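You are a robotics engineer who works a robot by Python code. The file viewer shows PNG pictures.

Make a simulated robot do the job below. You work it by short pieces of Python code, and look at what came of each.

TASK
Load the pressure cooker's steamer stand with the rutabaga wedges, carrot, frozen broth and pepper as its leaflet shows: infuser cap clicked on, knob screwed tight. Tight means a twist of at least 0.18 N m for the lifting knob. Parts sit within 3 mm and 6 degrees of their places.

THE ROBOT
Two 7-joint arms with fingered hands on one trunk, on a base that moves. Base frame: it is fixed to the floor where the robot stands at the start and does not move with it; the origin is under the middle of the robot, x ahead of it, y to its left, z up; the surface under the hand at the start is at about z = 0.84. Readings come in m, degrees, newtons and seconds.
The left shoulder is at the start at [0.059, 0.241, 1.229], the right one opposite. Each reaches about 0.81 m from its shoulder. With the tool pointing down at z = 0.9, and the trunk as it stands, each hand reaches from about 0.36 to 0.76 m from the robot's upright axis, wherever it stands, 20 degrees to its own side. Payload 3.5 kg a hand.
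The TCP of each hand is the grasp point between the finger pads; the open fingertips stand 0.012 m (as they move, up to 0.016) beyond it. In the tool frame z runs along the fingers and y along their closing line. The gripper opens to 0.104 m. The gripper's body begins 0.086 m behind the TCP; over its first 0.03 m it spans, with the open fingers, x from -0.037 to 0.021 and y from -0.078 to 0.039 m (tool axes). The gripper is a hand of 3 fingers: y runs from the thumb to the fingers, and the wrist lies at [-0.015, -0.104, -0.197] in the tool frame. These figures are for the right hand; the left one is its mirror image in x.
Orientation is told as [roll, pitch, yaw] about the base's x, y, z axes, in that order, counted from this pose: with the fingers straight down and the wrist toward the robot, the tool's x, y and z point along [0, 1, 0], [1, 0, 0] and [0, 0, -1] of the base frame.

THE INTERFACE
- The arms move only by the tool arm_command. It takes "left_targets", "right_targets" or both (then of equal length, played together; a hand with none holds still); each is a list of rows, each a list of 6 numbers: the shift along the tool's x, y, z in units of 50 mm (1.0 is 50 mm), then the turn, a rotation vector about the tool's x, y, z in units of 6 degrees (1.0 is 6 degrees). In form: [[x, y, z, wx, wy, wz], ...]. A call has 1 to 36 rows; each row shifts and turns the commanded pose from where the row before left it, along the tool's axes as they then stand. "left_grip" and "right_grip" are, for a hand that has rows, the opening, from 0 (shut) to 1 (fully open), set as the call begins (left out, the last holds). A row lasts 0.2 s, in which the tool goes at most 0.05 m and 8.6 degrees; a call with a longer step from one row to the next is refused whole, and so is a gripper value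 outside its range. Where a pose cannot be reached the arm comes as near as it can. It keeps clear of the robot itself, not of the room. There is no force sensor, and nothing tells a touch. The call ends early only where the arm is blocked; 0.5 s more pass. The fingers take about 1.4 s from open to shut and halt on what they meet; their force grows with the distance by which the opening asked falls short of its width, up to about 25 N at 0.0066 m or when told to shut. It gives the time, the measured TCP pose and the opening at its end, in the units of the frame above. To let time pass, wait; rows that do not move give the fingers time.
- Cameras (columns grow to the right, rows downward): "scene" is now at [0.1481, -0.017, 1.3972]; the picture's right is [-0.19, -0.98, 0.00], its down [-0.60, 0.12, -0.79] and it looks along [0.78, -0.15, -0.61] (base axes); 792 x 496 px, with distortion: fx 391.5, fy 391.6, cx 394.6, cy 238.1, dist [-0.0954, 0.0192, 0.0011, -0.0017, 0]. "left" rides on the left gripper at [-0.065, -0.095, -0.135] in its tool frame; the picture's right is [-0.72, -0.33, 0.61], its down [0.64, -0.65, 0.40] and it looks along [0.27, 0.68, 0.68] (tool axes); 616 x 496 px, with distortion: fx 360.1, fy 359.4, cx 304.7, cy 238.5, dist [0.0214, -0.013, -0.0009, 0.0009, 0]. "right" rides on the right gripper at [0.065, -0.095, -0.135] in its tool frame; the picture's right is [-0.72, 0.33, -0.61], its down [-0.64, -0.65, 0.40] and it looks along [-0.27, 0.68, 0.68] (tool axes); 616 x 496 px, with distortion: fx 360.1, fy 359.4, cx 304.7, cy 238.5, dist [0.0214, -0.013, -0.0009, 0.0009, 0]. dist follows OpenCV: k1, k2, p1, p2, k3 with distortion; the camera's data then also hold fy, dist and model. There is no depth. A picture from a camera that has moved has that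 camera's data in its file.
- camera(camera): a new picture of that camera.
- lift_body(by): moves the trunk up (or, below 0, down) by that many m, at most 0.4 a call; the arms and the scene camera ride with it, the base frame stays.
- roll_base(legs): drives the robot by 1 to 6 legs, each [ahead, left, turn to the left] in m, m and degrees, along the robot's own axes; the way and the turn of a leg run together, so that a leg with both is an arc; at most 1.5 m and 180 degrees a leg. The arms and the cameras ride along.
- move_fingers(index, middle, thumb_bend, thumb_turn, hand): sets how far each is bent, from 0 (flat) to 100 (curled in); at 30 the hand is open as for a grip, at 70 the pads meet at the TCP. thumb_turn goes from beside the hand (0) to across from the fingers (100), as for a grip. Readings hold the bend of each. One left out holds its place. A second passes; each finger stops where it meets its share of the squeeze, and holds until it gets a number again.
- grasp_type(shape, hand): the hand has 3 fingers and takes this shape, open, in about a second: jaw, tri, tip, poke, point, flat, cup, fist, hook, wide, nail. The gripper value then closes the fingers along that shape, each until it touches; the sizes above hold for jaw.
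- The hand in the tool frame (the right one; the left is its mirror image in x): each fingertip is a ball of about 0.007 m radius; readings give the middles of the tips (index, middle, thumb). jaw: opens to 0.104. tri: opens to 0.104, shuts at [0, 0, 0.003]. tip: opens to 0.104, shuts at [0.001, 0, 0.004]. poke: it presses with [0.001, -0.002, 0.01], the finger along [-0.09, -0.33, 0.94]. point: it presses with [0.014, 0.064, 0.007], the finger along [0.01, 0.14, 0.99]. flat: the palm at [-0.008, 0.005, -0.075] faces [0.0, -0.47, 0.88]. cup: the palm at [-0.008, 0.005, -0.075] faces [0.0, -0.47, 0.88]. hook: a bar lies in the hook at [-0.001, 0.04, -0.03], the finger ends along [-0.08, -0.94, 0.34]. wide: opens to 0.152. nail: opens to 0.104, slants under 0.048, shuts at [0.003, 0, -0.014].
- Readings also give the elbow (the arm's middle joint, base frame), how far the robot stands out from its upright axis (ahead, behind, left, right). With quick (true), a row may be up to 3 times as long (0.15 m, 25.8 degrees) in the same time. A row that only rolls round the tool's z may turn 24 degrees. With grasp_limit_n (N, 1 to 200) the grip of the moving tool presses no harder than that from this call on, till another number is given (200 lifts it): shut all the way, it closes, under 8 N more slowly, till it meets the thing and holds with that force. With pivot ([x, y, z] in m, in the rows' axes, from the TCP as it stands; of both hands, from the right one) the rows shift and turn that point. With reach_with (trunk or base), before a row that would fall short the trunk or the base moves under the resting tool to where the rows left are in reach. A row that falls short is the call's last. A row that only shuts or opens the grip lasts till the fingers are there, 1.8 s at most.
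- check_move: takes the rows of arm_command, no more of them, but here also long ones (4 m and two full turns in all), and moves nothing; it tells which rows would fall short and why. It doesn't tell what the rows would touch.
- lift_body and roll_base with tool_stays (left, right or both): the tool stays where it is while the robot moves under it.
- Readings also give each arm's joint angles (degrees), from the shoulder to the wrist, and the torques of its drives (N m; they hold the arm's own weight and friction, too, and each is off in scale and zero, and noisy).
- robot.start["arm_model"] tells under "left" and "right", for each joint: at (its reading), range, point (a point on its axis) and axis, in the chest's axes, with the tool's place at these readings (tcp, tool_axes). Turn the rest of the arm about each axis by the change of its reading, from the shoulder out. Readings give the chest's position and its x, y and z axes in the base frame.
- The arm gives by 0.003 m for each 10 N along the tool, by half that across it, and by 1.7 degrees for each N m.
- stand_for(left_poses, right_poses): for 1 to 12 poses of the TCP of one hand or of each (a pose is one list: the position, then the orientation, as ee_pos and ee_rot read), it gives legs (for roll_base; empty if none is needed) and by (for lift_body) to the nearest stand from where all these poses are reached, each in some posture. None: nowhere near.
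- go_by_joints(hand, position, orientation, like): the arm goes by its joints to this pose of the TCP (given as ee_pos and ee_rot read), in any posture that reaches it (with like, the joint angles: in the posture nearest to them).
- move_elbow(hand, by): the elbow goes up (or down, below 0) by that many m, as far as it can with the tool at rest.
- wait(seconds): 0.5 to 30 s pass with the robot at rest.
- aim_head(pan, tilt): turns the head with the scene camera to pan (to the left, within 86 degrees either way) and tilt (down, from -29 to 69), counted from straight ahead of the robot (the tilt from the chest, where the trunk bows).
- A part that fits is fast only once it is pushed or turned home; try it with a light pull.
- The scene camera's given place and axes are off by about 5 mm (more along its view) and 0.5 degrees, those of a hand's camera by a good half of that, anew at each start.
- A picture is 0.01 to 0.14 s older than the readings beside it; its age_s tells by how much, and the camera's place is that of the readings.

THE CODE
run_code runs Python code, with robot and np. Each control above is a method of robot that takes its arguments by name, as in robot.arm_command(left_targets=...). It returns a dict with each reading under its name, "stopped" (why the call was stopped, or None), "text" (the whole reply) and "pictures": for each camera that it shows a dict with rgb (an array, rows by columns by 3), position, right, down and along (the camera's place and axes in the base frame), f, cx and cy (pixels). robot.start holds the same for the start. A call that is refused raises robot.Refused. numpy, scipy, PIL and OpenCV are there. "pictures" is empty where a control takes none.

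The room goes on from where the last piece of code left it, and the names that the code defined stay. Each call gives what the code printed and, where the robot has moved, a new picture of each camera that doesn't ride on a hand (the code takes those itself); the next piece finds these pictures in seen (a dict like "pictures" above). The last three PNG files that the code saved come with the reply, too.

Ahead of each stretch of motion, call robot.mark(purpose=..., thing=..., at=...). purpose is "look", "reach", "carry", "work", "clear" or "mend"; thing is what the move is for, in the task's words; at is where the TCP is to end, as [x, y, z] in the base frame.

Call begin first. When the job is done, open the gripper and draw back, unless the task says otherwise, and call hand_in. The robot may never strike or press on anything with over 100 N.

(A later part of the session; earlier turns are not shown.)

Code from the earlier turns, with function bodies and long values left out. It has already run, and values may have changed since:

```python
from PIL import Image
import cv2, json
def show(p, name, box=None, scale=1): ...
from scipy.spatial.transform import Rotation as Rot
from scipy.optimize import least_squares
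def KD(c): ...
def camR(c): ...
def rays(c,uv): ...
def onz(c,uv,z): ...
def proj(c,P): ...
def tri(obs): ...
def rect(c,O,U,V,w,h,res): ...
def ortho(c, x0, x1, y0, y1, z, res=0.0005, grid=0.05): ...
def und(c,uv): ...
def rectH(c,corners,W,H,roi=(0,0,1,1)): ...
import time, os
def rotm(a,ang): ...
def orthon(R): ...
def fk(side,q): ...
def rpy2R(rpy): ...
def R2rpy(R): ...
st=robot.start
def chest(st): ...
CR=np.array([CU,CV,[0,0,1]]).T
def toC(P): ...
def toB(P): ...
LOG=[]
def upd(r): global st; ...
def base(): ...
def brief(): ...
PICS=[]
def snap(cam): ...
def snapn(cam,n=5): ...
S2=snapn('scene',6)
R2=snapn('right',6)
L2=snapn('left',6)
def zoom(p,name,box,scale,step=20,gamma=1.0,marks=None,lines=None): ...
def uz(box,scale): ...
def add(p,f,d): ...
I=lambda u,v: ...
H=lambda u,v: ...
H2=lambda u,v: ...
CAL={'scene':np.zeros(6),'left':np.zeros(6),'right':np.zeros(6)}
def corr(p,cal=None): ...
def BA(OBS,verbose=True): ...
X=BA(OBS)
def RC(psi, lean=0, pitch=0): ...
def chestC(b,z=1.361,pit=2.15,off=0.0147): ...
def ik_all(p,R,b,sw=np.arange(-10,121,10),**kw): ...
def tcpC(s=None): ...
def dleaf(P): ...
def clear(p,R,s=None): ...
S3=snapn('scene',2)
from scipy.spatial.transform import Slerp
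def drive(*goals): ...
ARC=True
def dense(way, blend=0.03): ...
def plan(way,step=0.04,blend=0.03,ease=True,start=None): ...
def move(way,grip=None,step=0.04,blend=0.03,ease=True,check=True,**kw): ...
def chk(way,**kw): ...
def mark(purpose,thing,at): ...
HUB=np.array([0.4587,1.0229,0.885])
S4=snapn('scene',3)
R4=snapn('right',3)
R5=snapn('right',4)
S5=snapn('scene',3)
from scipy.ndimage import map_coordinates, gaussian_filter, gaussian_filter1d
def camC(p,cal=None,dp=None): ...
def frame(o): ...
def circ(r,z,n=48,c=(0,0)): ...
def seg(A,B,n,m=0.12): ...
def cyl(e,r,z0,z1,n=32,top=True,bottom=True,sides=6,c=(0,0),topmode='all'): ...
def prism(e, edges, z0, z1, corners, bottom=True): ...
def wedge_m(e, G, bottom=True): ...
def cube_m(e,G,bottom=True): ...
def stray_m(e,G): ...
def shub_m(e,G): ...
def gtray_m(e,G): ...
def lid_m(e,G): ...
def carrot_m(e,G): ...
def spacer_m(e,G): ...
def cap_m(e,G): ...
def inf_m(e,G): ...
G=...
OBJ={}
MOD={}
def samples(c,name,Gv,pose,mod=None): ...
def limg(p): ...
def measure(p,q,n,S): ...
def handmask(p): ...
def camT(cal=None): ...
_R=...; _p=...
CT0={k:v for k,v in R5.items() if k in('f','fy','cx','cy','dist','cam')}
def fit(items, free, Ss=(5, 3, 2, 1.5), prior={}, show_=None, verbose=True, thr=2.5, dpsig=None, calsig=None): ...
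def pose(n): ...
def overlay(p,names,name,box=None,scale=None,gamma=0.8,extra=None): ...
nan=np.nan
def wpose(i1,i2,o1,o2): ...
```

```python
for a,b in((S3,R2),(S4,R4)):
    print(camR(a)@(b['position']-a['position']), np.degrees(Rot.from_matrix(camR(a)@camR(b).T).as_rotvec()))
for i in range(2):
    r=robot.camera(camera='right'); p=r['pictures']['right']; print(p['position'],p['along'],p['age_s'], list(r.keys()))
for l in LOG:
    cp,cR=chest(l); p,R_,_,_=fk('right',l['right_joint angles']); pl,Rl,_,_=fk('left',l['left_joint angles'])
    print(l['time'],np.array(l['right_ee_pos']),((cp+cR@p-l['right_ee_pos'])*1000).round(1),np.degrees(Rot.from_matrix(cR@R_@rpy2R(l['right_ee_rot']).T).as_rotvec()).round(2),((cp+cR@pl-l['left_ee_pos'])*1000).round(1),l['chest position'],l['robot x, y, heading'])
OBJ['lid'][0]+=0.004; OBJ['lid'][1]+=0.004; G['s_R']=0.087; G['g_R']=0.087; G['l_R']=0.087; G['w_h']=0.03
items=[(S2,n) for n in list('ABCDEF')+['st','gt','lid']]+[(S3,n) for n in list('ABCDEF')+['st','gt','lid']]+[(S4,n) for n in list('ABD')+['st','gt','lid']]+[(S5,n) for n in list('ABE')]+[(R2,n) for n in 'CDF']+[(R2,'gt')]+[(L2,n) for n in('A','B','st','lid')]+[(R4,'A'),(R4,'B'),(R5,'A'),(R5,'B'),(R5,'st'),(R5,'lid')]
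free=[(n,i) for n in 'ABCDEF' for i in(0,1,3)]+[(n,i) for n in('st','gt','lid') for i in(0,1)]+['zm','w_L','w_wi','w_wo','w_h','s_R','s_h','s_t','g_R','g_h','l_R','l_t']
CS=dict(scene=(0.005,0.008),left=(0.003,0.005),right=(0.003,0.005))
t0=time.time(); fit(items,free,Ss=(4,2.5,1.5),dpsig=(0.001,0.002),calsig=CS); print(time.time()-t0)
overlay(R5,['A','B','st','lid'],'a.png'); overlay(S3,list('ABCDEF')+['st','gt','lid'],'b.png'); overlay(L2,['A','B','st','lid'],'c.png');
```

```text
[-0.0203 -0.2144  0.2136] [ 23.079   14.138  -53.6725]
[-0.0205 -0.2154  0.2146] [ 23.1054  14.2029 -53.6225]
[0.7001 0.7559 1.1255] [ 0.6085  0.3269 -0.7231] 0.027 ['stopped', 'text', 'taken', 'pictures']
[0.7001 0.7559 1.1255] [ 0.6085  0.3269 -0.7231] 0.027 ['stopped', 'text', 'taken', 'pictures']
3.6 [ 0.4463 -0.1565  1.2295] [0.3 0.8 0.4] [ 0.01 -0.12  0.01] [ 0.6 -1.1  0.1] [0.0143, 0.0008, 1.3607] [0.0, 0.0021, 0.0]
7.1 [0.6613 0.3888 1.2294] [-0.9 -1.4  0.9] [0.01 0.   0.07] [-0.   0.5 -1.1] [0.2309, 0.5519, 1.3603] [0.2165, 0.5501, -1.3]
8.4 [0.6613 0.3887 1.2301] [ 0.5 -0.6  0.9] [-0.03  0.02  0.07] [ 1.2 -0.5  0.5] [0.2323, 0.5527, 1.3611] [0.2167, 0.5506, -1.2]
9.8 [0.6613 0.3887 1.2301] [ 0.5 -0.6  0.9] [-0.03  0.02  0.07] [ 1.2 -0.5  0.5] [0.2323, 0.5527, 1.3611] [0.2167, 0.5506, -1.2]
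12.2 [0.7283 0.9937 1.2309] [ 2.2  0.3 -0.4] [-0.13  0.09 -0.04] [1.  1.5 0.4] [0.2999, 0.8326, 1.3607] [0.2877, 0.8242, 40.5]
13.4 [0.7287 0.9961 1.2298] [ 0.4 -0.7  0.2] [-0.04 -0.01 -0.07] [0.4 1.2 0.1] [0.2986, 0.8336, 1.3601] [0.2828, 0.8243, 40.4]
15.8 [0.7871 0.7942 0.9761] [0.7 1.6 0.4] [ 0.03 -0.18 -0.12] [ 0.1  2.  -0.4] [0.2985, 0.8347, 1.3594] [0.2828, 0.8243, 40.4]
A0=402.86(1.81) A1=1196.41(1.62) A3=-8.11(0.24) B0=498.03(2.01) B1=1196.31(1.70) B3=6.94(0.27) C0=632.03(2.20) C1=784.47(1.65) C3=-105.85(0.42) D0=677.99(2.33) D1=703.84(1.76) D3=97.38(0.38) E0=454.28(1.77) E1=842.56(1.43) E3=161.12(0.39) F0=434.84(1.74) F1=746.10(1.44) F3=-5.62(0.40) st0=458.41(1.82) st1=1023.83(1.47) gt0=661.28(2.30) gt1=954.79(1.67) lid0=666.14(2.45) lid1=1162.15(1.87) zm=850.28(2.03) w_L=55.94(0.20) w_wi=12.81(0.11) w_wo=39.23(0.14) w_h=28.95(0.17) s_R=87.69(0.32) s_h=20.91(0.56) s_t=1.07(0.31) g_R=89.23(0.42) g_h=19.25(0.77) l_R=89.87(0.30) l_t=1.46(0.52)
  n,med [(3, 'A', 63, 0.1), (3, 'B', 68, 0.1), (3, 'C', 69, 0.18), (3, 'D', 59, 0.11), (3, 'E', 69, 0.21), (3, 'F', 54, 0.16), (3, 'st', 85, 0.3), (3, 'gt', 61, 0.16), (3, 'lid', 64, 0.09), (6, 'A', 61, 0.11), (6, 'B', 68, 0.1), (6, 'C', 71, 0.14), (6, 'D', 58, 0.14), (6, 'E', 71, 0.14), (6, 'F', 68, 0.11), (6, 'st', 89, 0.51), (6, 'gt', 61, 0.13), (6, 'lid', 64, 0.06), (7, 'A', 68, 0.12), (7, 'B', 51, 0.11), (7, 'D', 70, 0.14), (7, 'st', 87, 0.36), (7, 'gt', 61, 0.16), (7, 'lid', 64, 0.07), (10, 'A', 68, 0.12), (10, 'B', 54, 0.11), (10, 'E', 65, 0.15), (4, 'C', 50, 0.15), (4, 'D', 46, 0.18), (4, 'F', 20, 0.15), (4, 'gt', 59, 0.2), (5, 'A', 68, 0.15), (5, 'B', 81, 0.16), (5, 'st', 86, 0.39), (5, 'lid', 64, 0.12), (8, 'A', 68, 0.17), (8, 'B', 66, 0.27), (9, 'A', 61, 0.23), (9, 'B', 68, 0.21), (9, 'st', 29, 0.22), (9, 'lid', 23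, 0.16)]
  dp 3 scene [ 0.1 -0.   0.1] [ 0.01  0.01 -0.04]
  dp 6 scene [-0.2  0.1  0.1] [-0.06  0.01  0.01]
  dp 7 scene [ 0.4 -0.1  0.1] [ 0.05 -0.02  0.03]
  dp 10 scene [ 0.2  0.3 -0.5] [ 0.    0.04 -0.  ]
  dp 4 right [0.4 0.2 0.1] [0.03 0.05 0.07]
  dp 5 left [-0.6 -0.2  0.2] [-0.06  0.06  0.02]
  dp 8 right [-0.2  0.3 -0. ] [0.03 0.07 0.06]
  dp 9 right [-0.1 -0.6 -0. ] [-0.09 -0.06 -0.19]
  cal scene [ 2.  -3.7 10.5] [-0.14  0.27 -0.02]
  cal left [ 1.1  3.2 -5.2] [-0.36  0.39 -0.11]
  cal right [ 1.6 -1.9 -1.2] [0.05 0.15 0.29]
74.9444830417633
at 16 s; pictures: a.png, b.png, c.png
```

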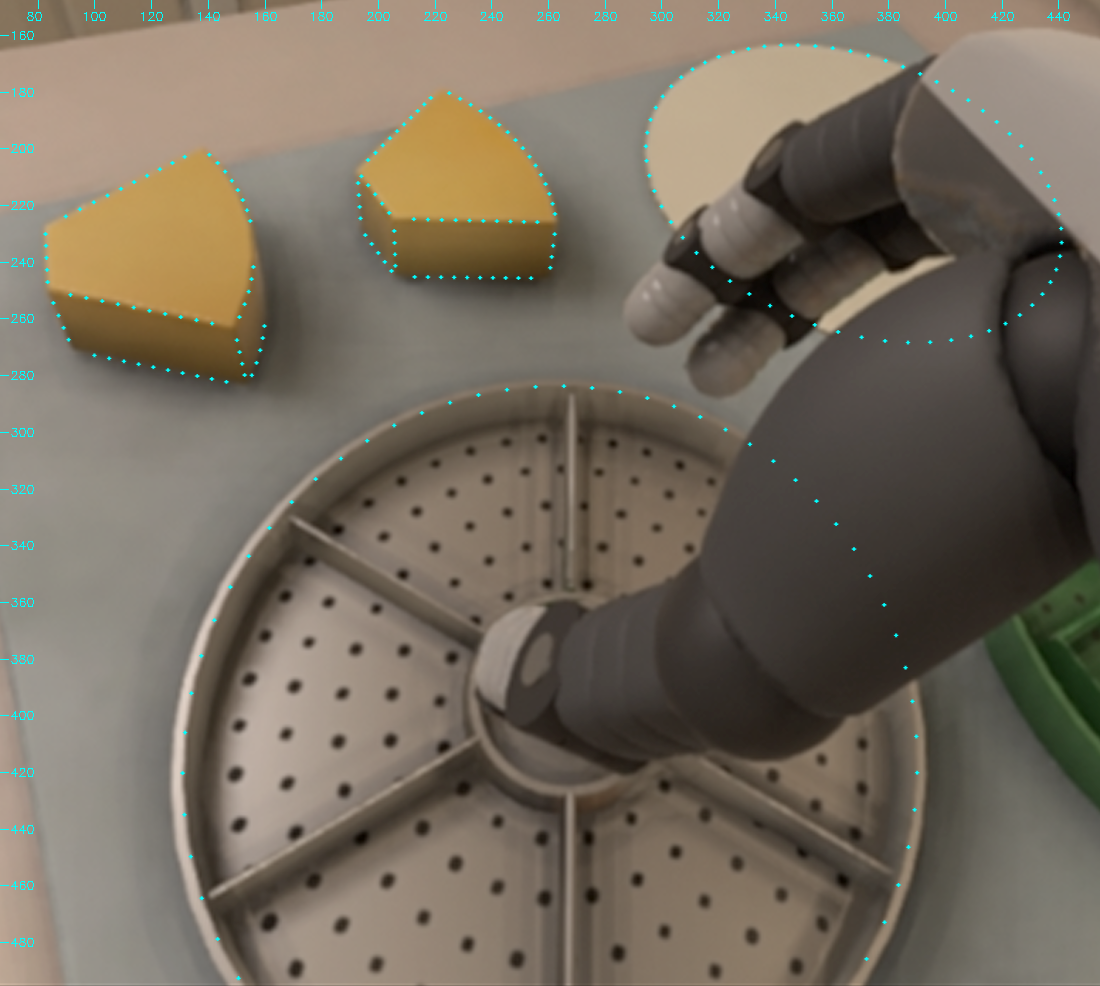

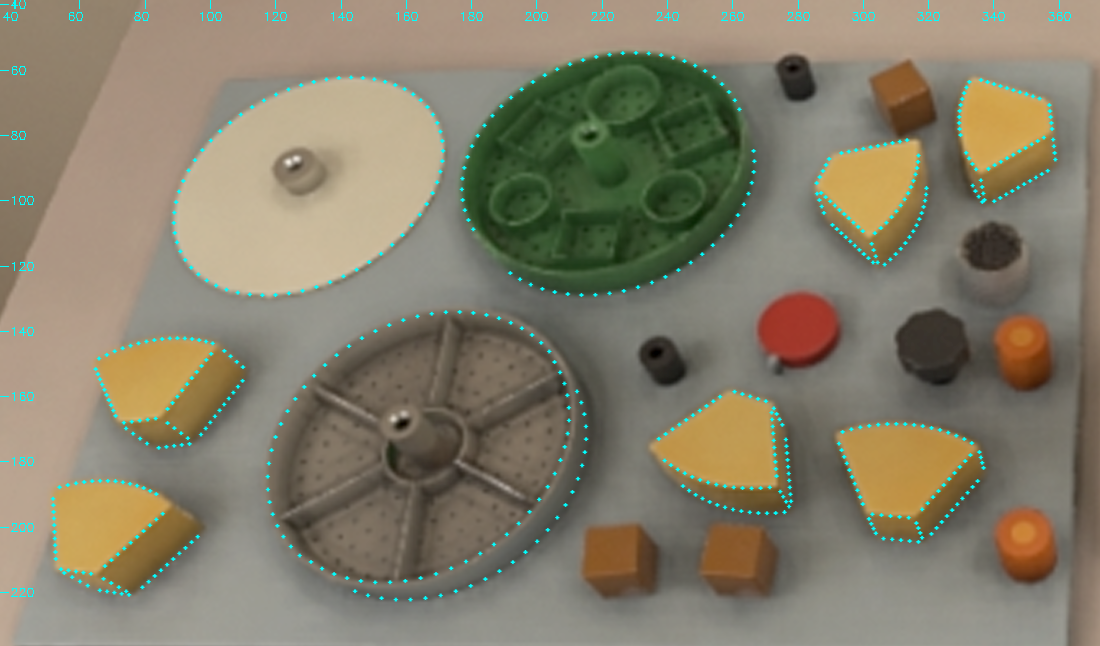

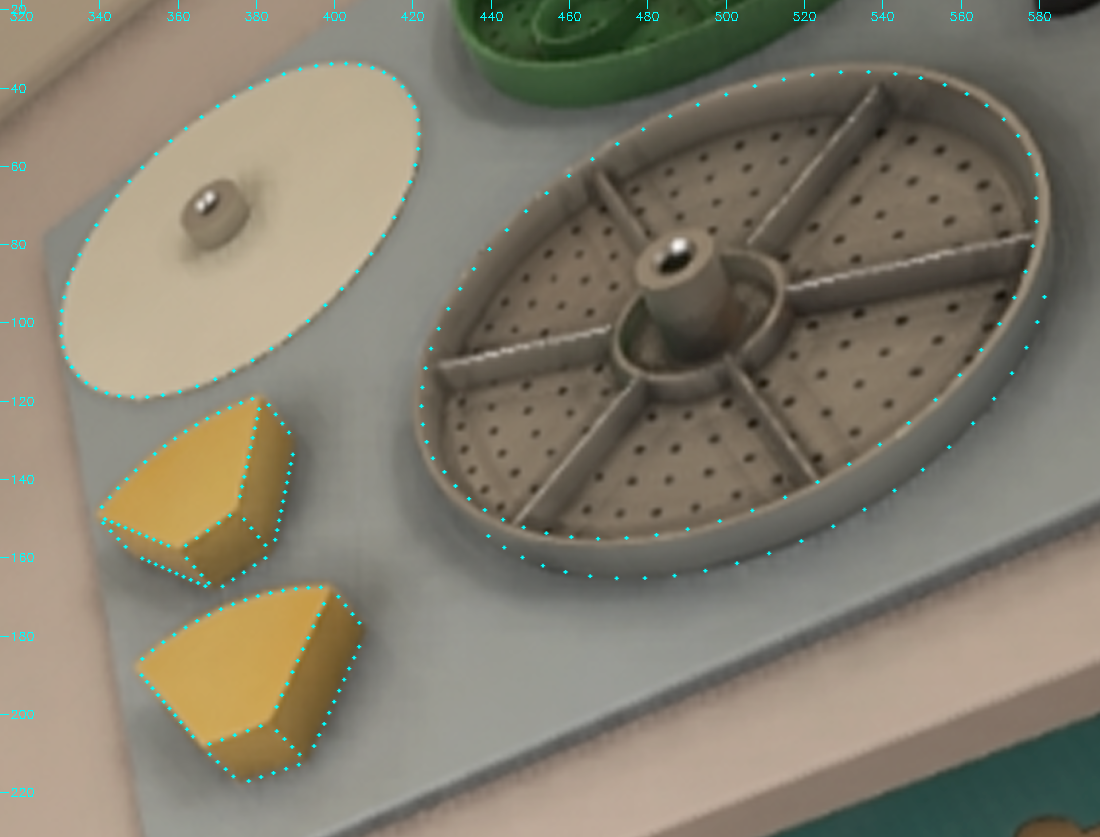

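```python
def stray_m(e,G):
    out=[]
    for r in(G['s_R'],G['s_R']-G['s_t']):
        P,T,N=circ(r,G['s_h'],64); out.append((P,T,np.ones(64,bool)))
    P,T,N=circ(G['s_R']-G['s_t'],G['s_f'],36); f=((e-P)*N).sum(1)/np.linalg.norm((e-P)[:,:2],axis=1); out.append((P,T,f<-0.3))
    for k in range(6):
        a=np.radians(60*k); d=np.array([np.cos(a),np.sin(a),0]); n=np.array([-d[1],d[0],0])
        for s in(1,-1):
            P,T=seg(d*0.026+s*n*G['d_t']/2+[0,0,G['d_h']],d*0.085+s*n*G['d_t']/2+[0,0,G['d_h']],6); out.append((P,T,np.ones(6,bool)))
    return out
MOD['st']=stray_m
G.update(s_R=0.090,s_t=0.003,s_h=0.0205,s_f=0.004,d_t=0.002,d_h=0.017)
d=toC(X['sd1'])-toC(X['sd4']); OBJ['st'][3]=np.degrees(np.arctan2(d[1],d[0]))%60; print(OBJ['st'])
fit([(R5,'st'),(L2,'st')],[('st',0),('st',1),('st',3),'s_R','s_t','s_h','s_f','d_h','d_t'],Ss=(2,1.5,1.2))
fit([(L2,'st',shub_m),(S4,'st',shub_m),(S3,'st',shub_m),(S2,'st',shub_m)],['h_r','h_h'],Ss=(2,1.5))
overlay(R5,['st'],'a.png'); overlay(L2,['st',('st',shub_m)],'b.png')
cs=[]
for pp in(R2,R4,R5):
    _p=np.array(pp['st']['right_ee_pos']); _R=rpy2R(pp['st']['right_ee_rot']); cs.append((_R.T@(pp['position']-_p),camR(pp)@_R))
CT0['position']=np.mean([c[0] for c in cs],0); CT0['right'],CT0['down'],CT0['along']=orthon(np.mean([c[1] for c in cs],0))
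def balls(p,c=None,r=0.007):
    c=c or camT(); out=[]
    for T in np.array(p['st']['right_fingertips']):
        d=T-c['position']; d/=np.linalg.norm(d); a=np.cross(d,[1,0,0]); a/=np.linalg.norm(a); b=np.cross(d,a); t=np.linspace(0,2*np.pi,40)[:,None]
        out.append(proj(c,T+r*(a*np.cos(t)+b*np.sin(t))))
    return out
a=zoom(R5,None,(220,200,380,430),4,gamma=0.6,lines=balls(R5)); b=zoom(R4,None,(200,200,380,480),4*230/280,gamma=0.6,lines=balls(R4))
h=min(a.shape[0],b.shape[0]); Image.fromarray(np.hstack([a[:h],b[:h]])).save('c.png')
```

```text
[np.float64(0.45840760803322955), np.float64(1.0238279872928049), nan, np.float64(3.184630433220107)]
st0=458.44(0.12) st1=1023.98(0.08) st3=3.19(0.10) s_R=89.75(0.11) s_t=2.56(0.11) s_h=21.63(0.19) s_f=3.21(0.41) d_h=16.53(0.22) d_t=0.08(0.17)
  n,med [(9, 'st', 113, 0.21), (5, 'st', 209, 0.29)]
h_r=10.90(0.22) h_h=39.72(0.58)
  n,med [(5, 'st', 21, 0.69), (7, 'st', 20, 0.21), (6, 'st', 18, 0.61), (3, 'st', 18, 0.13)]
at 16 s; pictures: a.png, b.png, c.png
```

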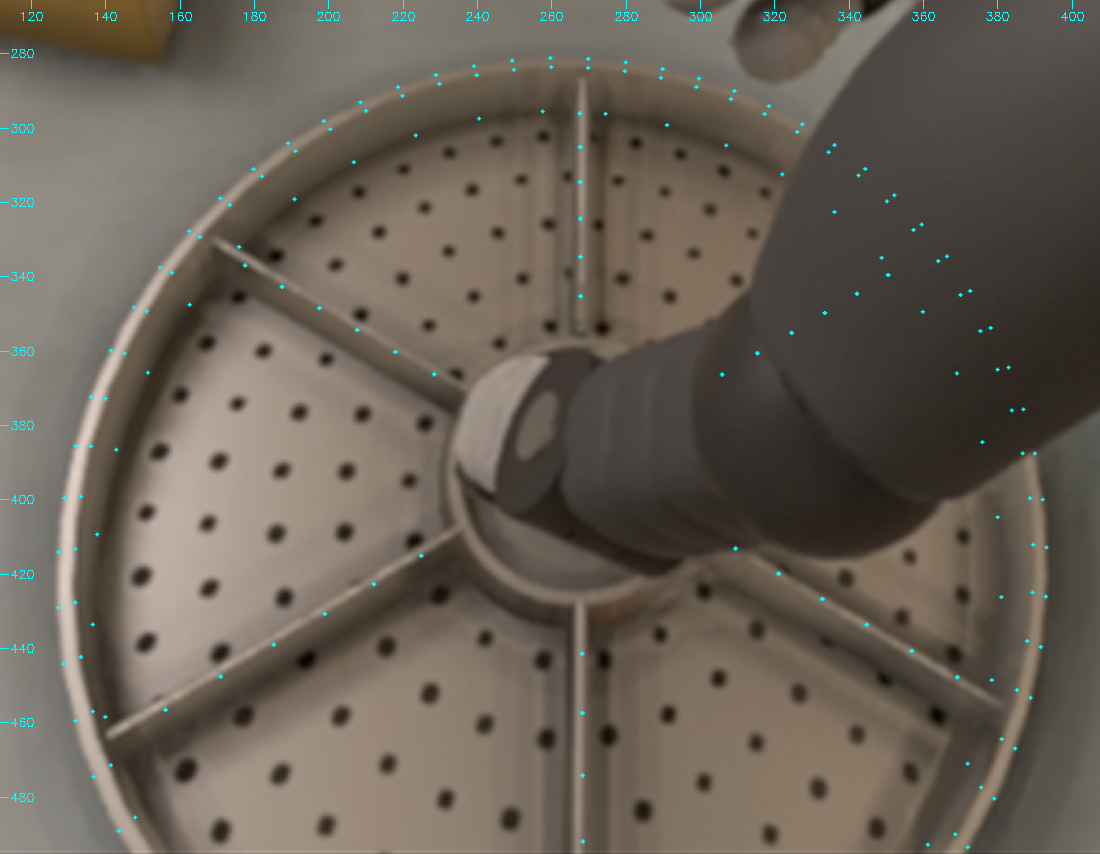

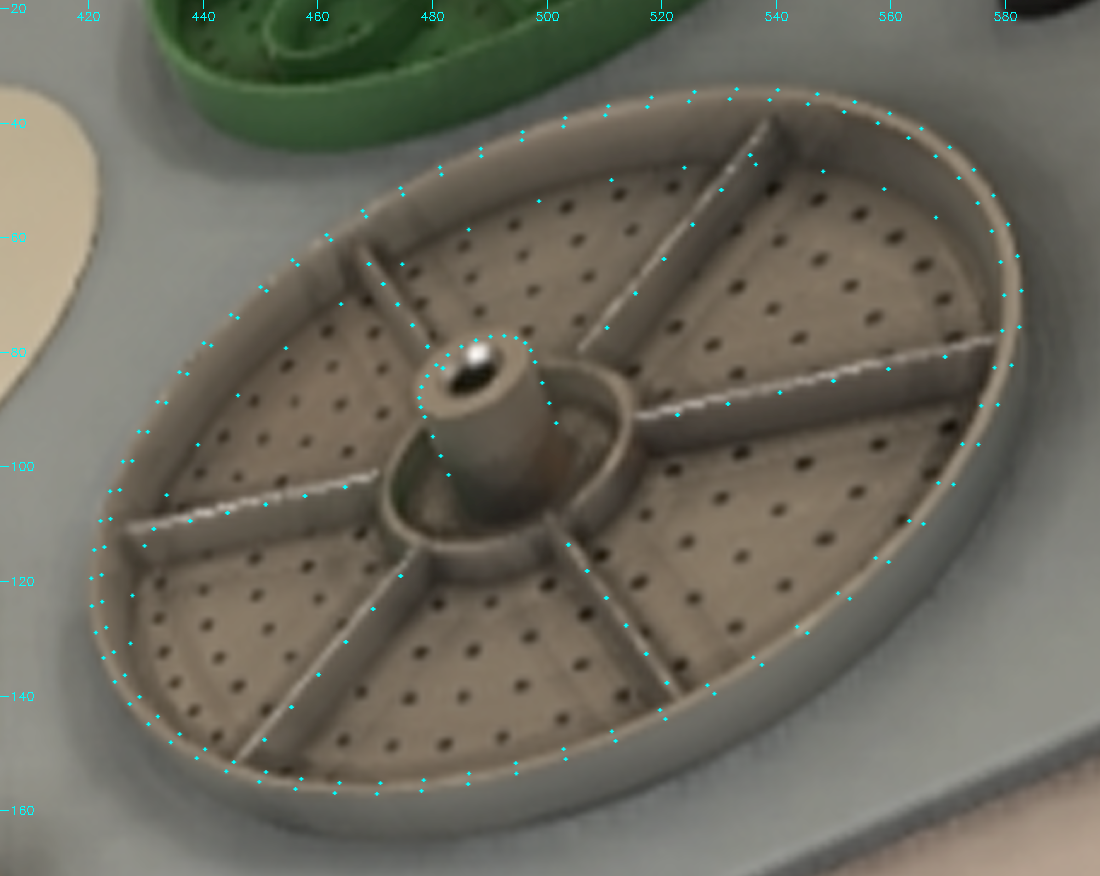

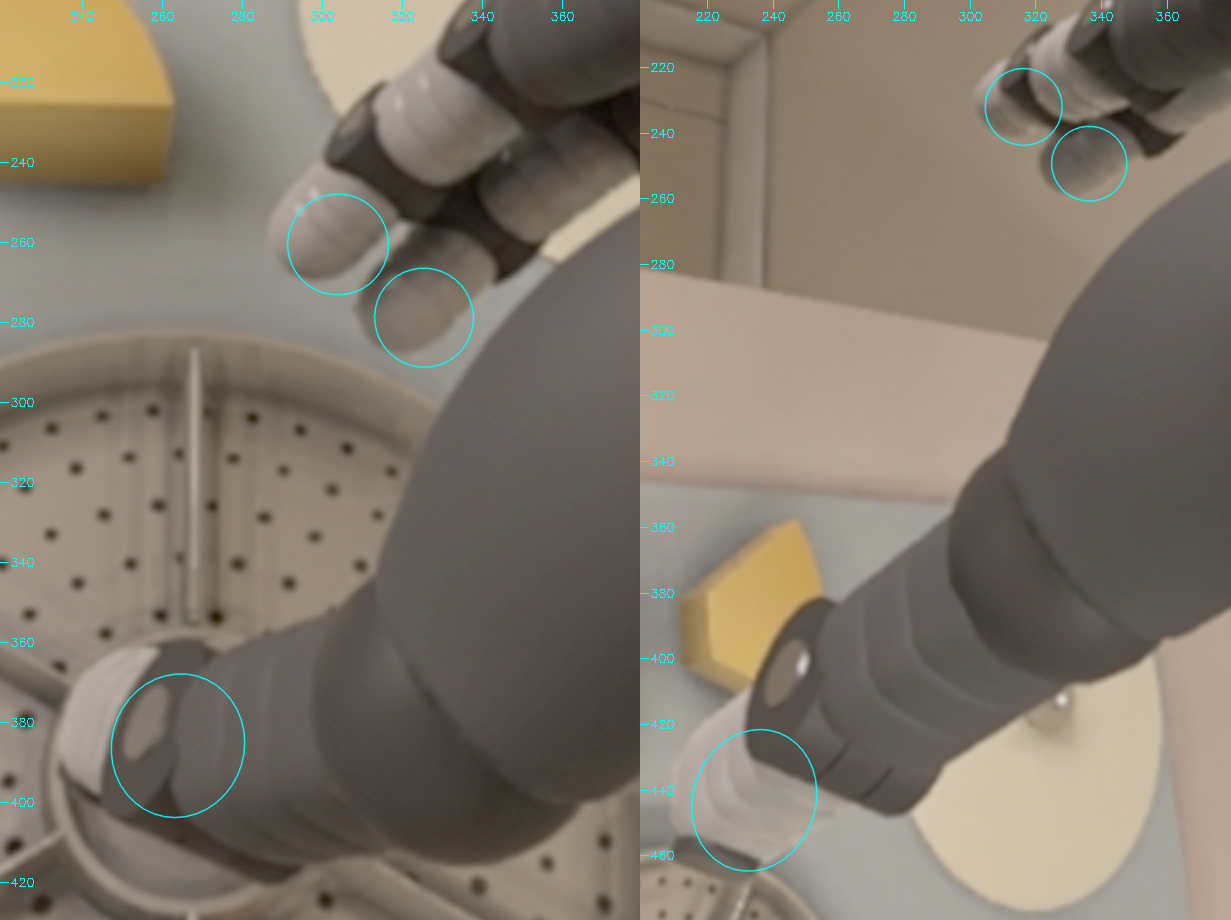

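```python
TIPOBS=[(np.array(R5['st']['right_fingertips'][0]),(299.3,257.3)),(np.array(R5['st']['right_fingertips'][1]),(321.3,275.0)),(np.array(R4['st']['right_fingertips'][0]),(313.5,229.5)),(np.array(R4['st']['right_fingertips'][1]),(333,247.5))]
def fit(items,free,Ss=(5,3,2,1.5),prior={},verbose=True,thr=2.5,dpsig=None,calsig=None,mean={},pts=()):
    pics={id(it[0]):it[0] for it in list(items)+list(pts)}
    for p in pics.values(): p.setdefault('dp',np.zeros(6))
    keys=list(free)
    if dpsig: keys+=[('dp',i,j) for i in pics for j in range(6)]
    if calsig: keys+=[('cal',c,j) for c in calsig for j in range(6)]
    kind=[('G' if isinstance(k,str) else k[0] if k[0] in('dp','cal') else 'o') for k in keys]
    def ref(i):
        k=keys[i]; t=kind[i]
        return (G,k) if t=='G' else (pics[k[1]]['dp'],k[2]) if t=='dp' else (CAL[k[1]],k[2]) if t=='cal' else (OBJ[k[0]],k[1])
    def get(): return np.array([ref(i)[0][ref(i)[1]] for i in range(len(keys))],float)
    def put1(i,v): a,b=ref(i); a[b]=float(v)
    sc=np.array([1. if t=='o' and k[1]>=3 else 1e-3 for k,t in zip(keys,kind)]); x=get()
    sig=np.array([dpsig[k[2]//3] if t=='dp' else calsig[k[1]][k[2]//3] if t=='cal' else prior.get(k,0.01 if s<0.5 else 15.) for k,t,s in zip(keys,kind,sc)])
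    mu=np.array([0 if t in('dp','cal') else mean.get(k,v) for k,t,v in zip(keys,kind,x)]); dead=set(); N=len(keys)
    for S in Ss:
        for rep in range(2):
            cams={i:camC(p,dp=p['dp']) for i,p in pics.items()}; dc={i:[] for i in pics}
            for j in range(N):
                if kind[j] in('dp','cal'):
                    put1(j,x[j]+sc[j]*0.05)
                    for i,p in pics.items():
                        if keys[j][1]==(i if kind[j]=='dp' else p['cam']): dc[i].append((j,camC(p,dp=p['dp'])))
                    put1(j,x[j])
            Js=[];rs=[];ws=[];rob=[]
            for ii,it in enumerate(items):
                p=it[0]; c=cams[id(p)]; sm=lambda:samples(c,it[1],G,pose(it[1]),it[2] if len(it)>2 else None)
                P,T,v=sm(); q=proj(c,P); t=proj(c,P+T*1e-4)-q; t/=np.linalg.norm(t,axis=1,keepdims=True)+1e-12; n=np.c_[-t[:,1],t[:,0]]
                h,w=p['rgb'].shape[:2]; v=v&(q[:,0]>3)&(q[:,0]<w-4)&(q[:,1]>3)&(q[:,1]<h-4)
                qi=np.clip(q,0,[w-1,h-1]).astype(int); v&=handmask(p)[qi[:,1],qi[:,0]]==0
                if len(it)>3 and it[3] is not None: v&=it[3](P,q)
                idx=np.where(v)[0]; o=g=np.zeros(0)
                if len(idx): o,g=measure(p,q[idx],n[idx],S); k=g>thr; idx=idx[k]; o=o[k]; g=g[k]
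                J=np.zeros((len(idx),N)); q=q[idx]; n=n[idx]
                if len(idx):
                    for j in range(N):
                        if (kind[j]=='G' and (ii,j) not in dead) or (kind[j]=='o' and keys[j][0]==it[1]):
                            put1(j,x[j]+sc[j]*0.05); P2=sm()[0]; put1(j,x[j])
                            if np.array_equal(P2,P): dead.add((ii,j))
                            else: J[:,j]=((proj(c,P2[idx])-q)*n).sum(1)/0.05
                    for j,c2 in dc[id(p)]: J[:,j]=((proj(c2,P[idx])-q)*n).sum(1)/0.05
                Js.append(J); rs.append(-o); ws.append(np.minimum(g/8,1)/0.6); rob.append(np.full(len(idx),0.3*S))
            ni=len(items)
            for p,nm,loc,uv,sg in pts:   # hand-picked points: local point function of G
                c=cams[id(p)]
                def f():
                    t,R=frame(pose(nm)); return t+R@np.array(loc(G) if callable(loc) else loc)
                P=f(); q=proj(c,P); J=np.zeros((2,N))
                for j in range(N):
                    if kind[j]=='G' or (kind[j]=='o' and keys[j][0]==nm):
                        put1(j,x[j]+sc[j]*0.05); J[:,j]=(proj(c,f())-q)/0.05; put1(j,x[j])
                for j,c2 in dc[id(p)]: J[:,j]=(proj(c2,P)-q)/0.05
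                Js.append(J); rs.append(q-uv); ws.append(np.full(2,1/sg)); rob.append(np.full(2,10.))
            if calsig and 'right' in calsig:
                for T,uv in TIPOBS:
                    q=proj(camT(),T); J=np.zeros((2,N))
                    for j in range(N):
                        if kind[j]=='cal' and keys[j][1]=='right': put1(j,x[j]+sc[j]*0.05); J[:,j]=(proj(camT(),T)-q)/0.05; put1(j,x[j])
                    Js.append(J); rs.append(q-uv); ws.append(np.full(2,1/2.0)); rob.append(np.full(2,10.))
            J=np.concatenate(Js); r=np.concatenate(rs); w=np.concatenate(ws); rb=np.concatenate(rob); d=np.zeros(N)
            for k in range(8):
                e=r+J@d; W=w**2/(1+(e/(rb*(3 if k==0 else 1)))**2); A=J.T@(J*W[:,None])+np.diag((sc/sig)**2)
                d=-np.linalg.solve(A,J.T@(W*r)+(x-mu)*sc/sig**2)
            x=x+d*sc
            for j in range(N): put1(j,x[j])
    sd=np.sqrt(np.diag(np.linalg.inv(A))); rr=[a+b@d for a,b in zip(rs,Js)]
    if verbose:
        print(' '.join('%s=%.2f(%.2f)'%(k if t=='G' else '%s%d'%k,v,e) for k,t,v,e in zip(keys,kind,x/sc,sd) if t in'Go'))
        if verbose!=2: print('  n,med',' '.join('%s:%s:%d:%.2f'%(it[0].get('id'),it[1],len(r),np.median(np.abs(r)) if len(r) else -1) for it,r in zip(items,rr)))
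        if len(pts): print('  pts',[r.round(1).tolist() for r in rr[ni:ni+len(pts)]])
        if dpsig: print('  dp',' '.join('%s:%s%s'%(p.get('id'),(p['dp'][:3]*1000).round(1),np.degrees(p['dp'][3:]).round(2)) for p in pics.values()))
        if calsig:
            for c in calsig: print('  cal',c,(CAL[c][:3]*1000).round(1),np.degrees(CAL[c][3:]).round(2))
def stray_m(e,G):
    out=[]
    for r in(G['s_R'],G['s_R']-G['s_t']):
        P,T,N=circ(r,G['s_h'],64); out.append((P,T,np.ones(64,bool)))
    return out
MOD['st']=stray_m; G.update(s_t=0.0028,s_h=0.0205)
# the other parts
def xy(n): return list(toC(X[n])[:2]+[0.001,0.001])
for n,k,m in(('k1','car1',carrot_m),('k2','car2',carrot_m),('p1','sp1',spacer_m),('p2','sp2',spacer_m),('cap','cap',cap_m),('inf','inf',inf_m)):
    OBJ[n]=xy(k)+[nan,0]; MOD[n]=m
c=camC(S3,dp=S3['dp']); f=uz((35,40),1100/335)
for n,(a,b) in dict(c1=((583,527),(643,570)),c2=((703,525),(762,570)),c3=((869,77),(925,103))).items():
    A_=onz(c,f(*a),0.878); B_=onz(c,f(*b),0.878); OBJ[n]=[*((A_+B_)/2)[:2],nan,np.degrees(np.arctan2(*(B_-A_)[[1,0]]))%90-45]; MOD[n]=cube_m
print({n:np.round(OBJ[n],3) for n in('c1','c2','c3')})
BASEITEMS=[(S2,n) for n in list('ABCDEF')+['st','gt','lid']]+[(S3,n) for n in list('ABCDEF')+['st','gt','lid']]+[(S4,n) for n in list('ABD')+['st','gt','lid']]+[(S5,n) for n in list('ABE')]+[(R2,n) for n in 'CDF']+[(R2,'gt')]+[(L2,n) for n in('A','B','st','lid')]+[(R4,'A'),(R4,'B'),(R5,'A'),(R5,'B'),(R5,'st'),(R5,'lid')]
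BASEFREE=[(n,i) for n in 'ABCDEF' for i in(0,1,3)]+[(n,i) for n in('st','gt','lid') for i in(0,1)]+['zm','w_L','w_wi','w_wo','w_h','s_R','s_h','g_R','g_h','l_R','l_t']
t0=time.time(); fit(BASEITEMS,BASEFREE,Ss=(2,1.5),dpsig=(0.0006,0.001),calsig=CS,verbose=2); print(time.time()-t0)
print([(proj(camT(),T)-uv).round(1) for T,uv in TIPOBS])
sm=['k1','k2','p1','p2','cap','inf','c1','c2','c3']
fit([(S2,n) for n in sm]+[(S3,n) for n in sm]+[(R2,n) for n in('k1','p2','cap','inf','c3')],[(n,i) for n in sm for i in(0,1)]+[(n,3) for n in('c1','c2','c3')]+['k_r','k_h','p_r','p_h','cap_r','cap_h','i_r','i_h','c_a','c_h'],Ss=(3,2,1.5))
overlay(S3,sm,'a.png'); overlay(R2,['k1','p2','cap','inf','c3'],'b.png');
```

```text
{'c1': array([ 0.388,  0.899,    nan, 10.843]), 'c2': array([0.389, 0.835,   nan, 8.389]), 'c3': array([ 0.703,  0.778,    nan, 14.273])}
A0=402.53(1.05) A1=1195.00(1.04) A3=-8.23(0.20) B0=497.51(1.18) B1=1194.90(1.07) B3=6.91(0.24) C0=630.65(1.39) C1=783.55(0.81) C3=-105.85(0.39) D0=676.38(1.49) D1=703.08(0.85) D3=97.45(0.37) E0=453.28(1.10) E1=841.67(0.75) E3=161.06(0.36) F0=433.79(1.10) F1=745.31(0.72) F3=-5.50(0.38) st0=459.43(1.07) st1=1023.41(0.85) gt0=659.44(1.45) gt1=953.55(0.93) lid0=664.94(1.53) lid1=1160.63(1.17) zm=852.75(1.50) w_L=55.85(0.14) w_wi=12.83(0.10) w_wo=39.23(0.11) w_h=28.59(0.15) s_R=90.16(0.17) s_h=18.57(0.35) g_R=88.71(0.33) g_h=20.20(0.67) l_R=89.78(0.22) l_t=1.65(0.46)
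  dp 3:[-0.1 -0.1  0.1][ 0.02  0.01 -0.02] 6:[-0.2 -0.1 -0.2][-0.01  0.03  0.02] 7:[0.1 0.2 0.1][ 0.03 -0.03  0.02] 10:[ 0.1  0.  -0.2][-0.    0.01 -0.01] 4:[ 0.3  0.4 -0.2][-0.01  0.02 -0.  ] 5:[-0.3 -0.2  0. ][-0.    0.01 -0.  ] 8:[-0.3  0.1  0.1][0.01 0.02 0.01] 9:[ 0.3 -0.4  0.2][ 0.02 -0.02 -0.02]
  cal scene [ 2.6 -2.7  9.6] [-0.04  0.27  0.03]
  cal left [ 3.3  3.8 -5.6] [-0.17  0.19  0.07]
  cal right [ 4.9 -0.2 -2.1] [ 0.19 -0.17  0.39]
3.059458017349243
[array([0.8, 1. ]), array([0.4, 1.6]), array([-0.8,  0.6]), array([-0.2, -0.2])]
k10=515.37(0.24) k11=684.15(0.15) k20=394.53(0.29) k21=677.12(0.18) p10=515.79(0.36) p11=894.46(0.28) p20=733.26(0.38) p21=843.92(0.23) cap0=539.59(0.28) cap1=818.49(0.24) inf0=573.04(0.40) inf1=703.12(0.23) c10=385.89(0.23) c11=894.99(0.24) c20=385.88(0.24) c21=829.97(0.22) c30=708.91(0.34) c31=771.06(0.19) c13=4.05(1.22) c23=-5.11(1.24) c33=31.38(0.92) k_r=14.64(0.12) k_h=31.12(0.74) p_r=10.21(0.16) p_h=19.37(0.63) cap_r=22.95(0.23) cap_h=10.13(0.93) i_r=15.68(0.25) i_h=40.01(1.02) c_a=28.74(0.16) c_h=28.13(0.41)
  n,med 3:k1:31:0.07 3:k2:32:0.07 3:p1:27:0.06 3:p2:27:0.07 3:cap:30:0.05 3:inf:32:0.42 3:c1:48:0.18 3:c2:48:0.21 3:c3:47:0.17 6:k1:31:0.11 6:k2:30:0.12 6:p1:27:0.06 6:p2:27:0.05 6:cap:30:0.04 6:inf:30:0.21 6:c1:48:0.15 6:c2:48:0.24 6:c3:48:0.18 4:k1:32:0.16 4:p2:27:0.07 4:cap:30:0.07 4:inf:29:0.54 4:c3:28:0.12
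at 16 s; pictures: a.png, b.png
```

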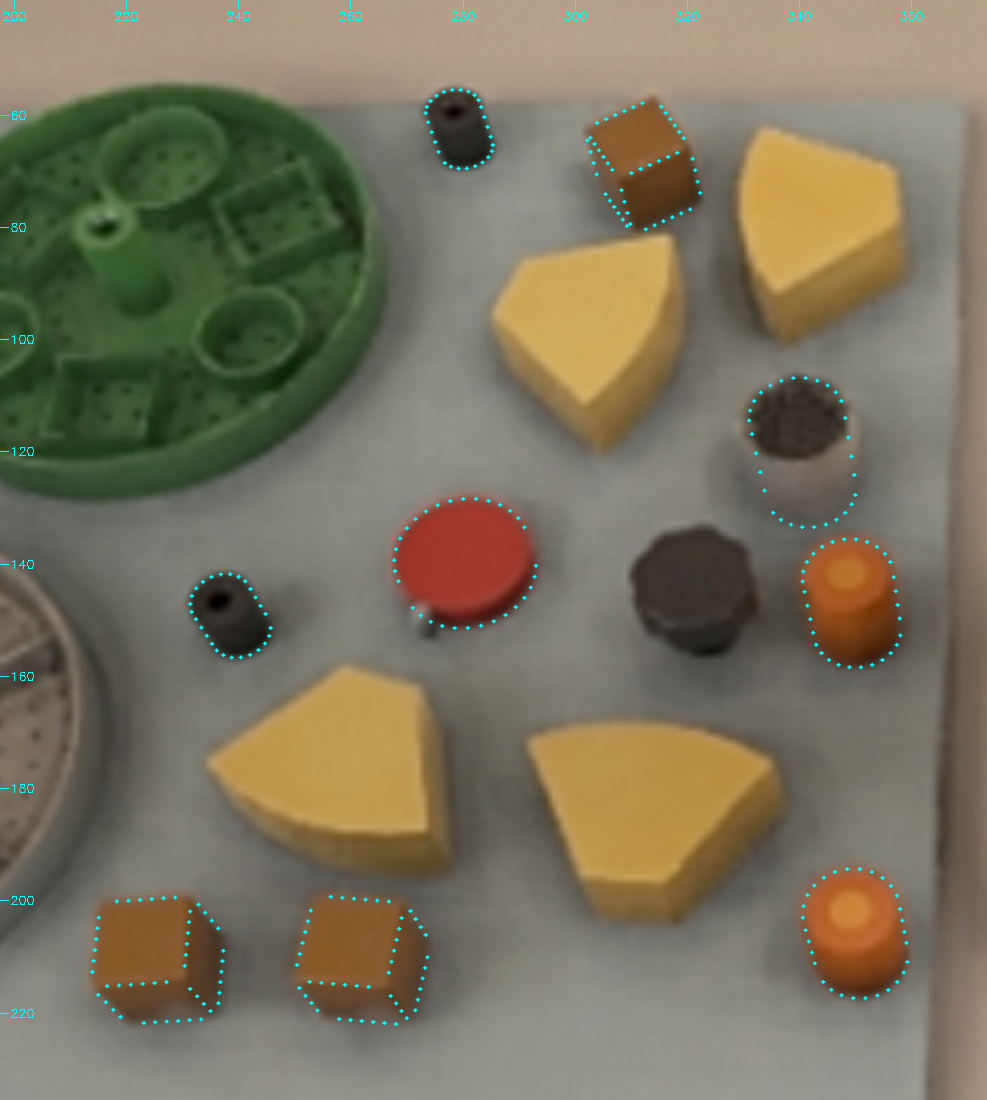

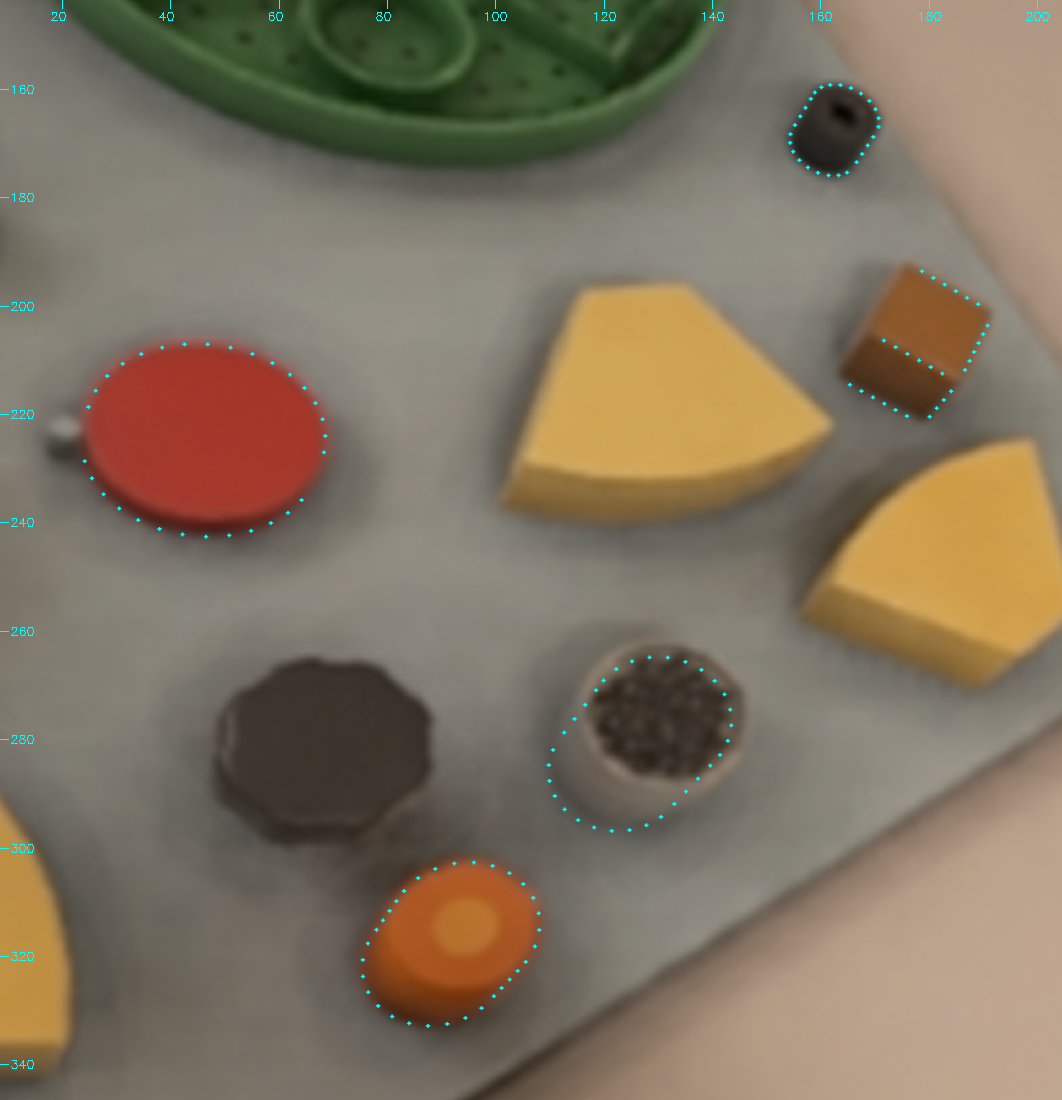

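```python
def handC(p):
    c=camC(p,dp=p.get('dp')); t=camT(); R=camR(c).T@camR(t); return c['position']-R@t['position'],R
GP=np.array([-0.002,0,0.0035])
def tcp_for(P,R,gp=None): return np.array(P,float)-R@(GP if gp is None else np.array(gp))
def move(way,grip=None,step=0.04,blend=0.03,ease=True,check=True,start=None,**kw):
    if start is None:
        start=handC(snap('right')); PICS.pop()
    rows,poses=plan(way,step,blend,ease,start=start)
    if check:
        c=min(clear(p,R)[0] for p,R in poses); w=min(clear(p,R)[1] for p,R in poses)
        assert c>0.012 and w>0.012,('hand too near leaflet/wall',c,w)
    for i in range(0,len(rows),36):
        a=dict(right_targets=rows[i:i+36],**kw)
        if grip is not None and i==0: a['right_grip']=float(grip)
        r=upd(robot.arm_command(**a))
        if r.get('stopped'): break
    p,R=handC(snap('right')); PICS.pop(); e=(p-way[-1][0])*1000; er=np.degrees(Rot.from_matrix(R@way[-1][1].T).as_rotvec())
    print('rows',len(rows),'err mm',e.round(1),'(reading',((tcpC()[0]-way[-1][0])*1000).round(1),') deg',er.round(2),'gap',st['right_finger_gap'],'elbow',toC(st['right_elbow']).round(3),'q',st['right_joint angles'])
    extra=[l for l in r['text'].split('\n') if not l.startswith(('time','left_','right_','right joints allow','trunk','robot x','stands','chest','head'))]
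    if extra: print(extra)
    return r
def grip(v,limit=None):
    a=dict(right_targets=[[0]*6],right_grip=float(v))
    if limit: a['grasp_limit_n']=limit
    upd(robot.arm_command(**a)); print('gap',st['right_finger_gap'],'bend',st['right_bend'],'tips',st['right_fingertips'])
print(handC(R5),tcpC()[0])
Rg=RC(40,30); Pg=tcp_for([OBJ['st'][0],OBJ['st'][1],0.883],Rg)
move([(Pg+[0,0,0.03],Rg),(Pg,Rg)],grip=0.38,step=0.025,start=handC(R5))
R6=snapn('right',4)
overlay(R6,['st',('st',shub_m),'A','B'],'a.png',box=(0,0,616,496),scale=2.2);
```

```text
(array([0.4583, 1.0207, 0.9764]), array([[-0.5585,  0.7652, -0.3203],
       [ 0.6642,  0.6438,  0.3799],
       [ 0.497 , -0.0006, -0.8678]])) [0.4591 1.0196 0.9761]
rows 5 err mm [ 0.3 -1.5 -2. ] (reading [-0.6 -0.9 -1.7] ) deg [0.17 0.08 0.15] gap 0.038 elbow [0.429 0.645 1.213] q [-14.4, 63.6, -27.4, 103.9, 5.3, -17.4, 96.7]
at 18 s; pictures: scene, a.png
```

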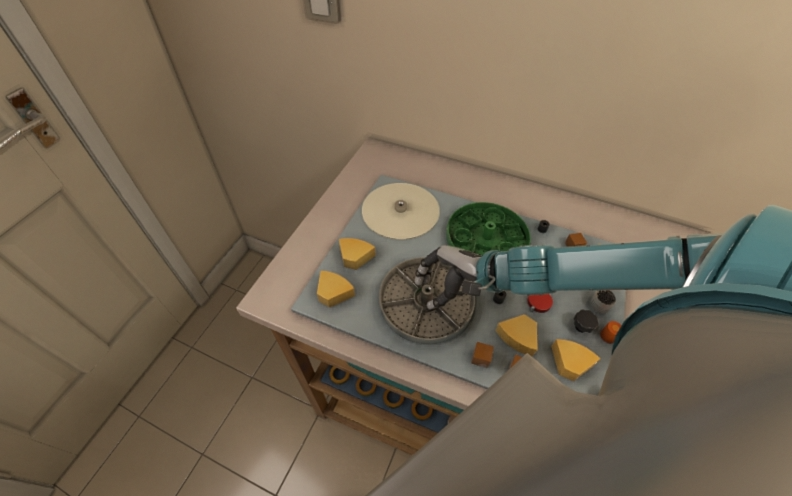

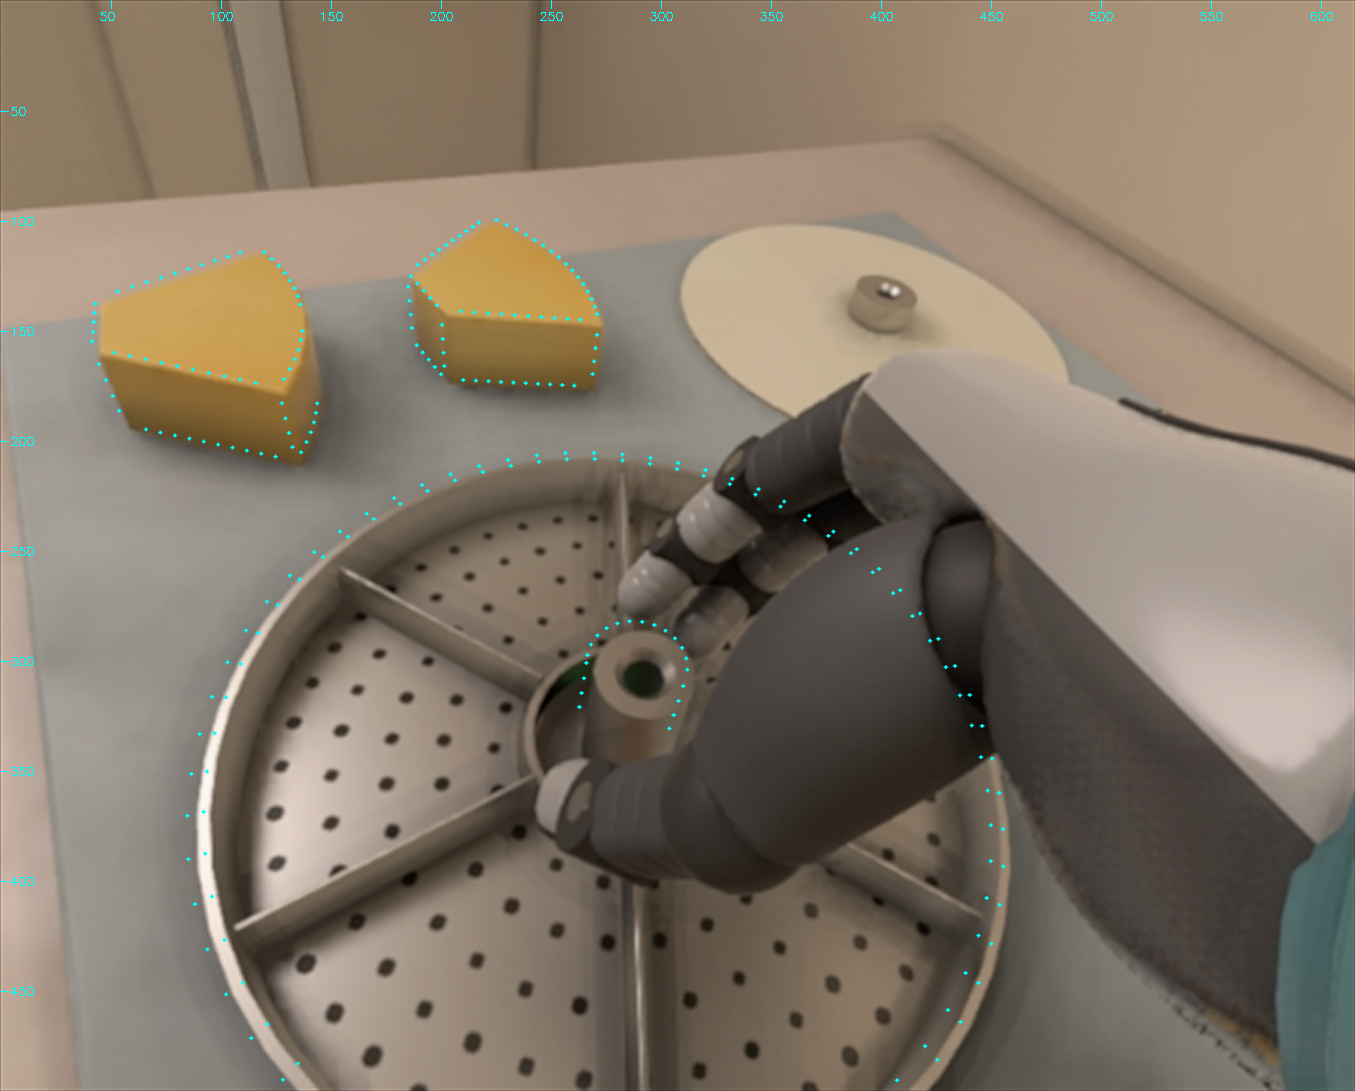

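```python
def shub_m(e,G):
    out=cyl(e,G['h_r'],0.018,G['h_h'],32,bottom=False,sides=5)
    P,T,N=circ(G['h_i'],G['h_h']-G['h_c'],24); out.append((P,T,((e-P)*N).sum(1)/np.linalg.norm((e-P)[:,:2],axis=1)<-0.2)); return out
G.update(h_i=0.0045,h_c=0.002,h_h=0.038,h_r=0.0105)
R6['mask']=np.zeros((496,616),np.uint8)
cv2.fillPoly(R6['mask'],[np.int32([[276,268],[330,205],[394,165],[430,152],[616,202],[616,496],[570,496],[470,410],[448,348],[345,410],[280,402],[238,378],[242,345],[300,338],[314,305],[306,280],[292,285]])],1)
R6['dp']=np.zeros(6)
fit([(R6,'A'),(R6,'B'),(R6,'lid'),(R6,'st')],[],Ss=(5,3,2),dpsig=(0.003,0.005))
BASEITEMS+=[(R6,'A'),(R6,'B'),(R6,'lid'),(R6,'st'),(R6,'st',shub_m)]
fit(BASEITEMS,BASEFREE+['h_r','h_h','h_i'],Ss=(3,2,1.5,1.2),dpsig=(0.0006,0.001),calsig=CS,verbose=2)
overlay(R6,['st',('st',shub_m),'A','B','lid'],'a.png',box=(0,60,500,496),scale=2.8); overlay(R6,[('st',shub_m)],'b.png',box=(230,240,350,400),scale=7,gamma=0.6)
p,R_=handC(R6); print('hub top in tool',R_.T@(pose('st')[:3]+[0,0,G['h_h']]-p),'grasp pt - axis',p+R_@GP-pose('st')[:3])
```

```text
n,med 11:A:62:0.19 11:B:68:0.17 11:lid:44:0.21 11:st:65:0.63
  dp 11:[-1.4  1.6  0.8][ 0.07 -0.11 -0.06]
A0=403.45(0.95) A1=1194.95(0.97) A3=-8.36(0.18) B0=498.60(1.06) B1=1194.78(0.99) B3=6.87(0.21) C0=631.77(1.26) C1=782.88(0.77) C3=-105.86(0.40) D0=677.52(1.35) D1=702.29(0.81) D3=97.39(0.37) E0=454.13(1.01) E1=841.15(0.71) E3=161.01(0.37) F0=434.57(1.02) F1=744.71(0.68) F3=-5.57(0.39) st0=460.22(0.98) st1=1022.87(0.80) gt0=660.80(1.32) gt1=953.05(0.87) lid0=666.03(1.35) lid1=1160.25(1.07) zm=851.46(1.33) w_L=55.92(0.13) w_wi=12.86(0.10) w_wo=39.27(0.10) w_h=28.54(0.13) s_R=90.42(0.17) s_h=18.81(0.27) g_R=89.02(0.35) g_h=19.80(0.72) l_R=89.89(0.20) l_t=1.77(0.38) h_r=11.03(0.07) h_h=39.15(0.39) h_i=4.41(0.13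)
  dp 3:[-0.2 -0.2  0.1][ 0.    0.01 -0.03] 6:[-0.  -0.1 -0.2][-0.01  0.02  0.01] 7:[0.1 0.3 0.1][ 0.03 -0.02  0.02] 10:[ 0.1  0.1 -0.2][-0.    0.01 -0.  ] 4:[ 0.2  0.1 -0.2][-0.01  0.02 -0.  ] 5:[-0.3 -0.2  0. ][-0.01  0.01 -0.  ] 8:[-0.4  0.1 -0.1][0.01 0.04 0.01] 9:[ 0.7 -0.9 -0.1][-0.01 -0.03 -0.03] 11:[-0.3  0.8  0.6][ 0.03 -0.02  0.  ]
  cal scene [ 3.2 -2.4 10.2] [-0.04  0.29  0.05]
  cal left [ 3.3  3.8 -5.6] [-0.18  0.24  0.08]
  cal right [ 4.2 -0.5 -1.8] [ 0.13 -0.03  0.35]
hub top in tool [ 0.0021  0.0007 -0.0044] grasp pt - axis [-0.0008 -0.0001  0.0302]
at 18 s; pictures: a.png, b.png
```

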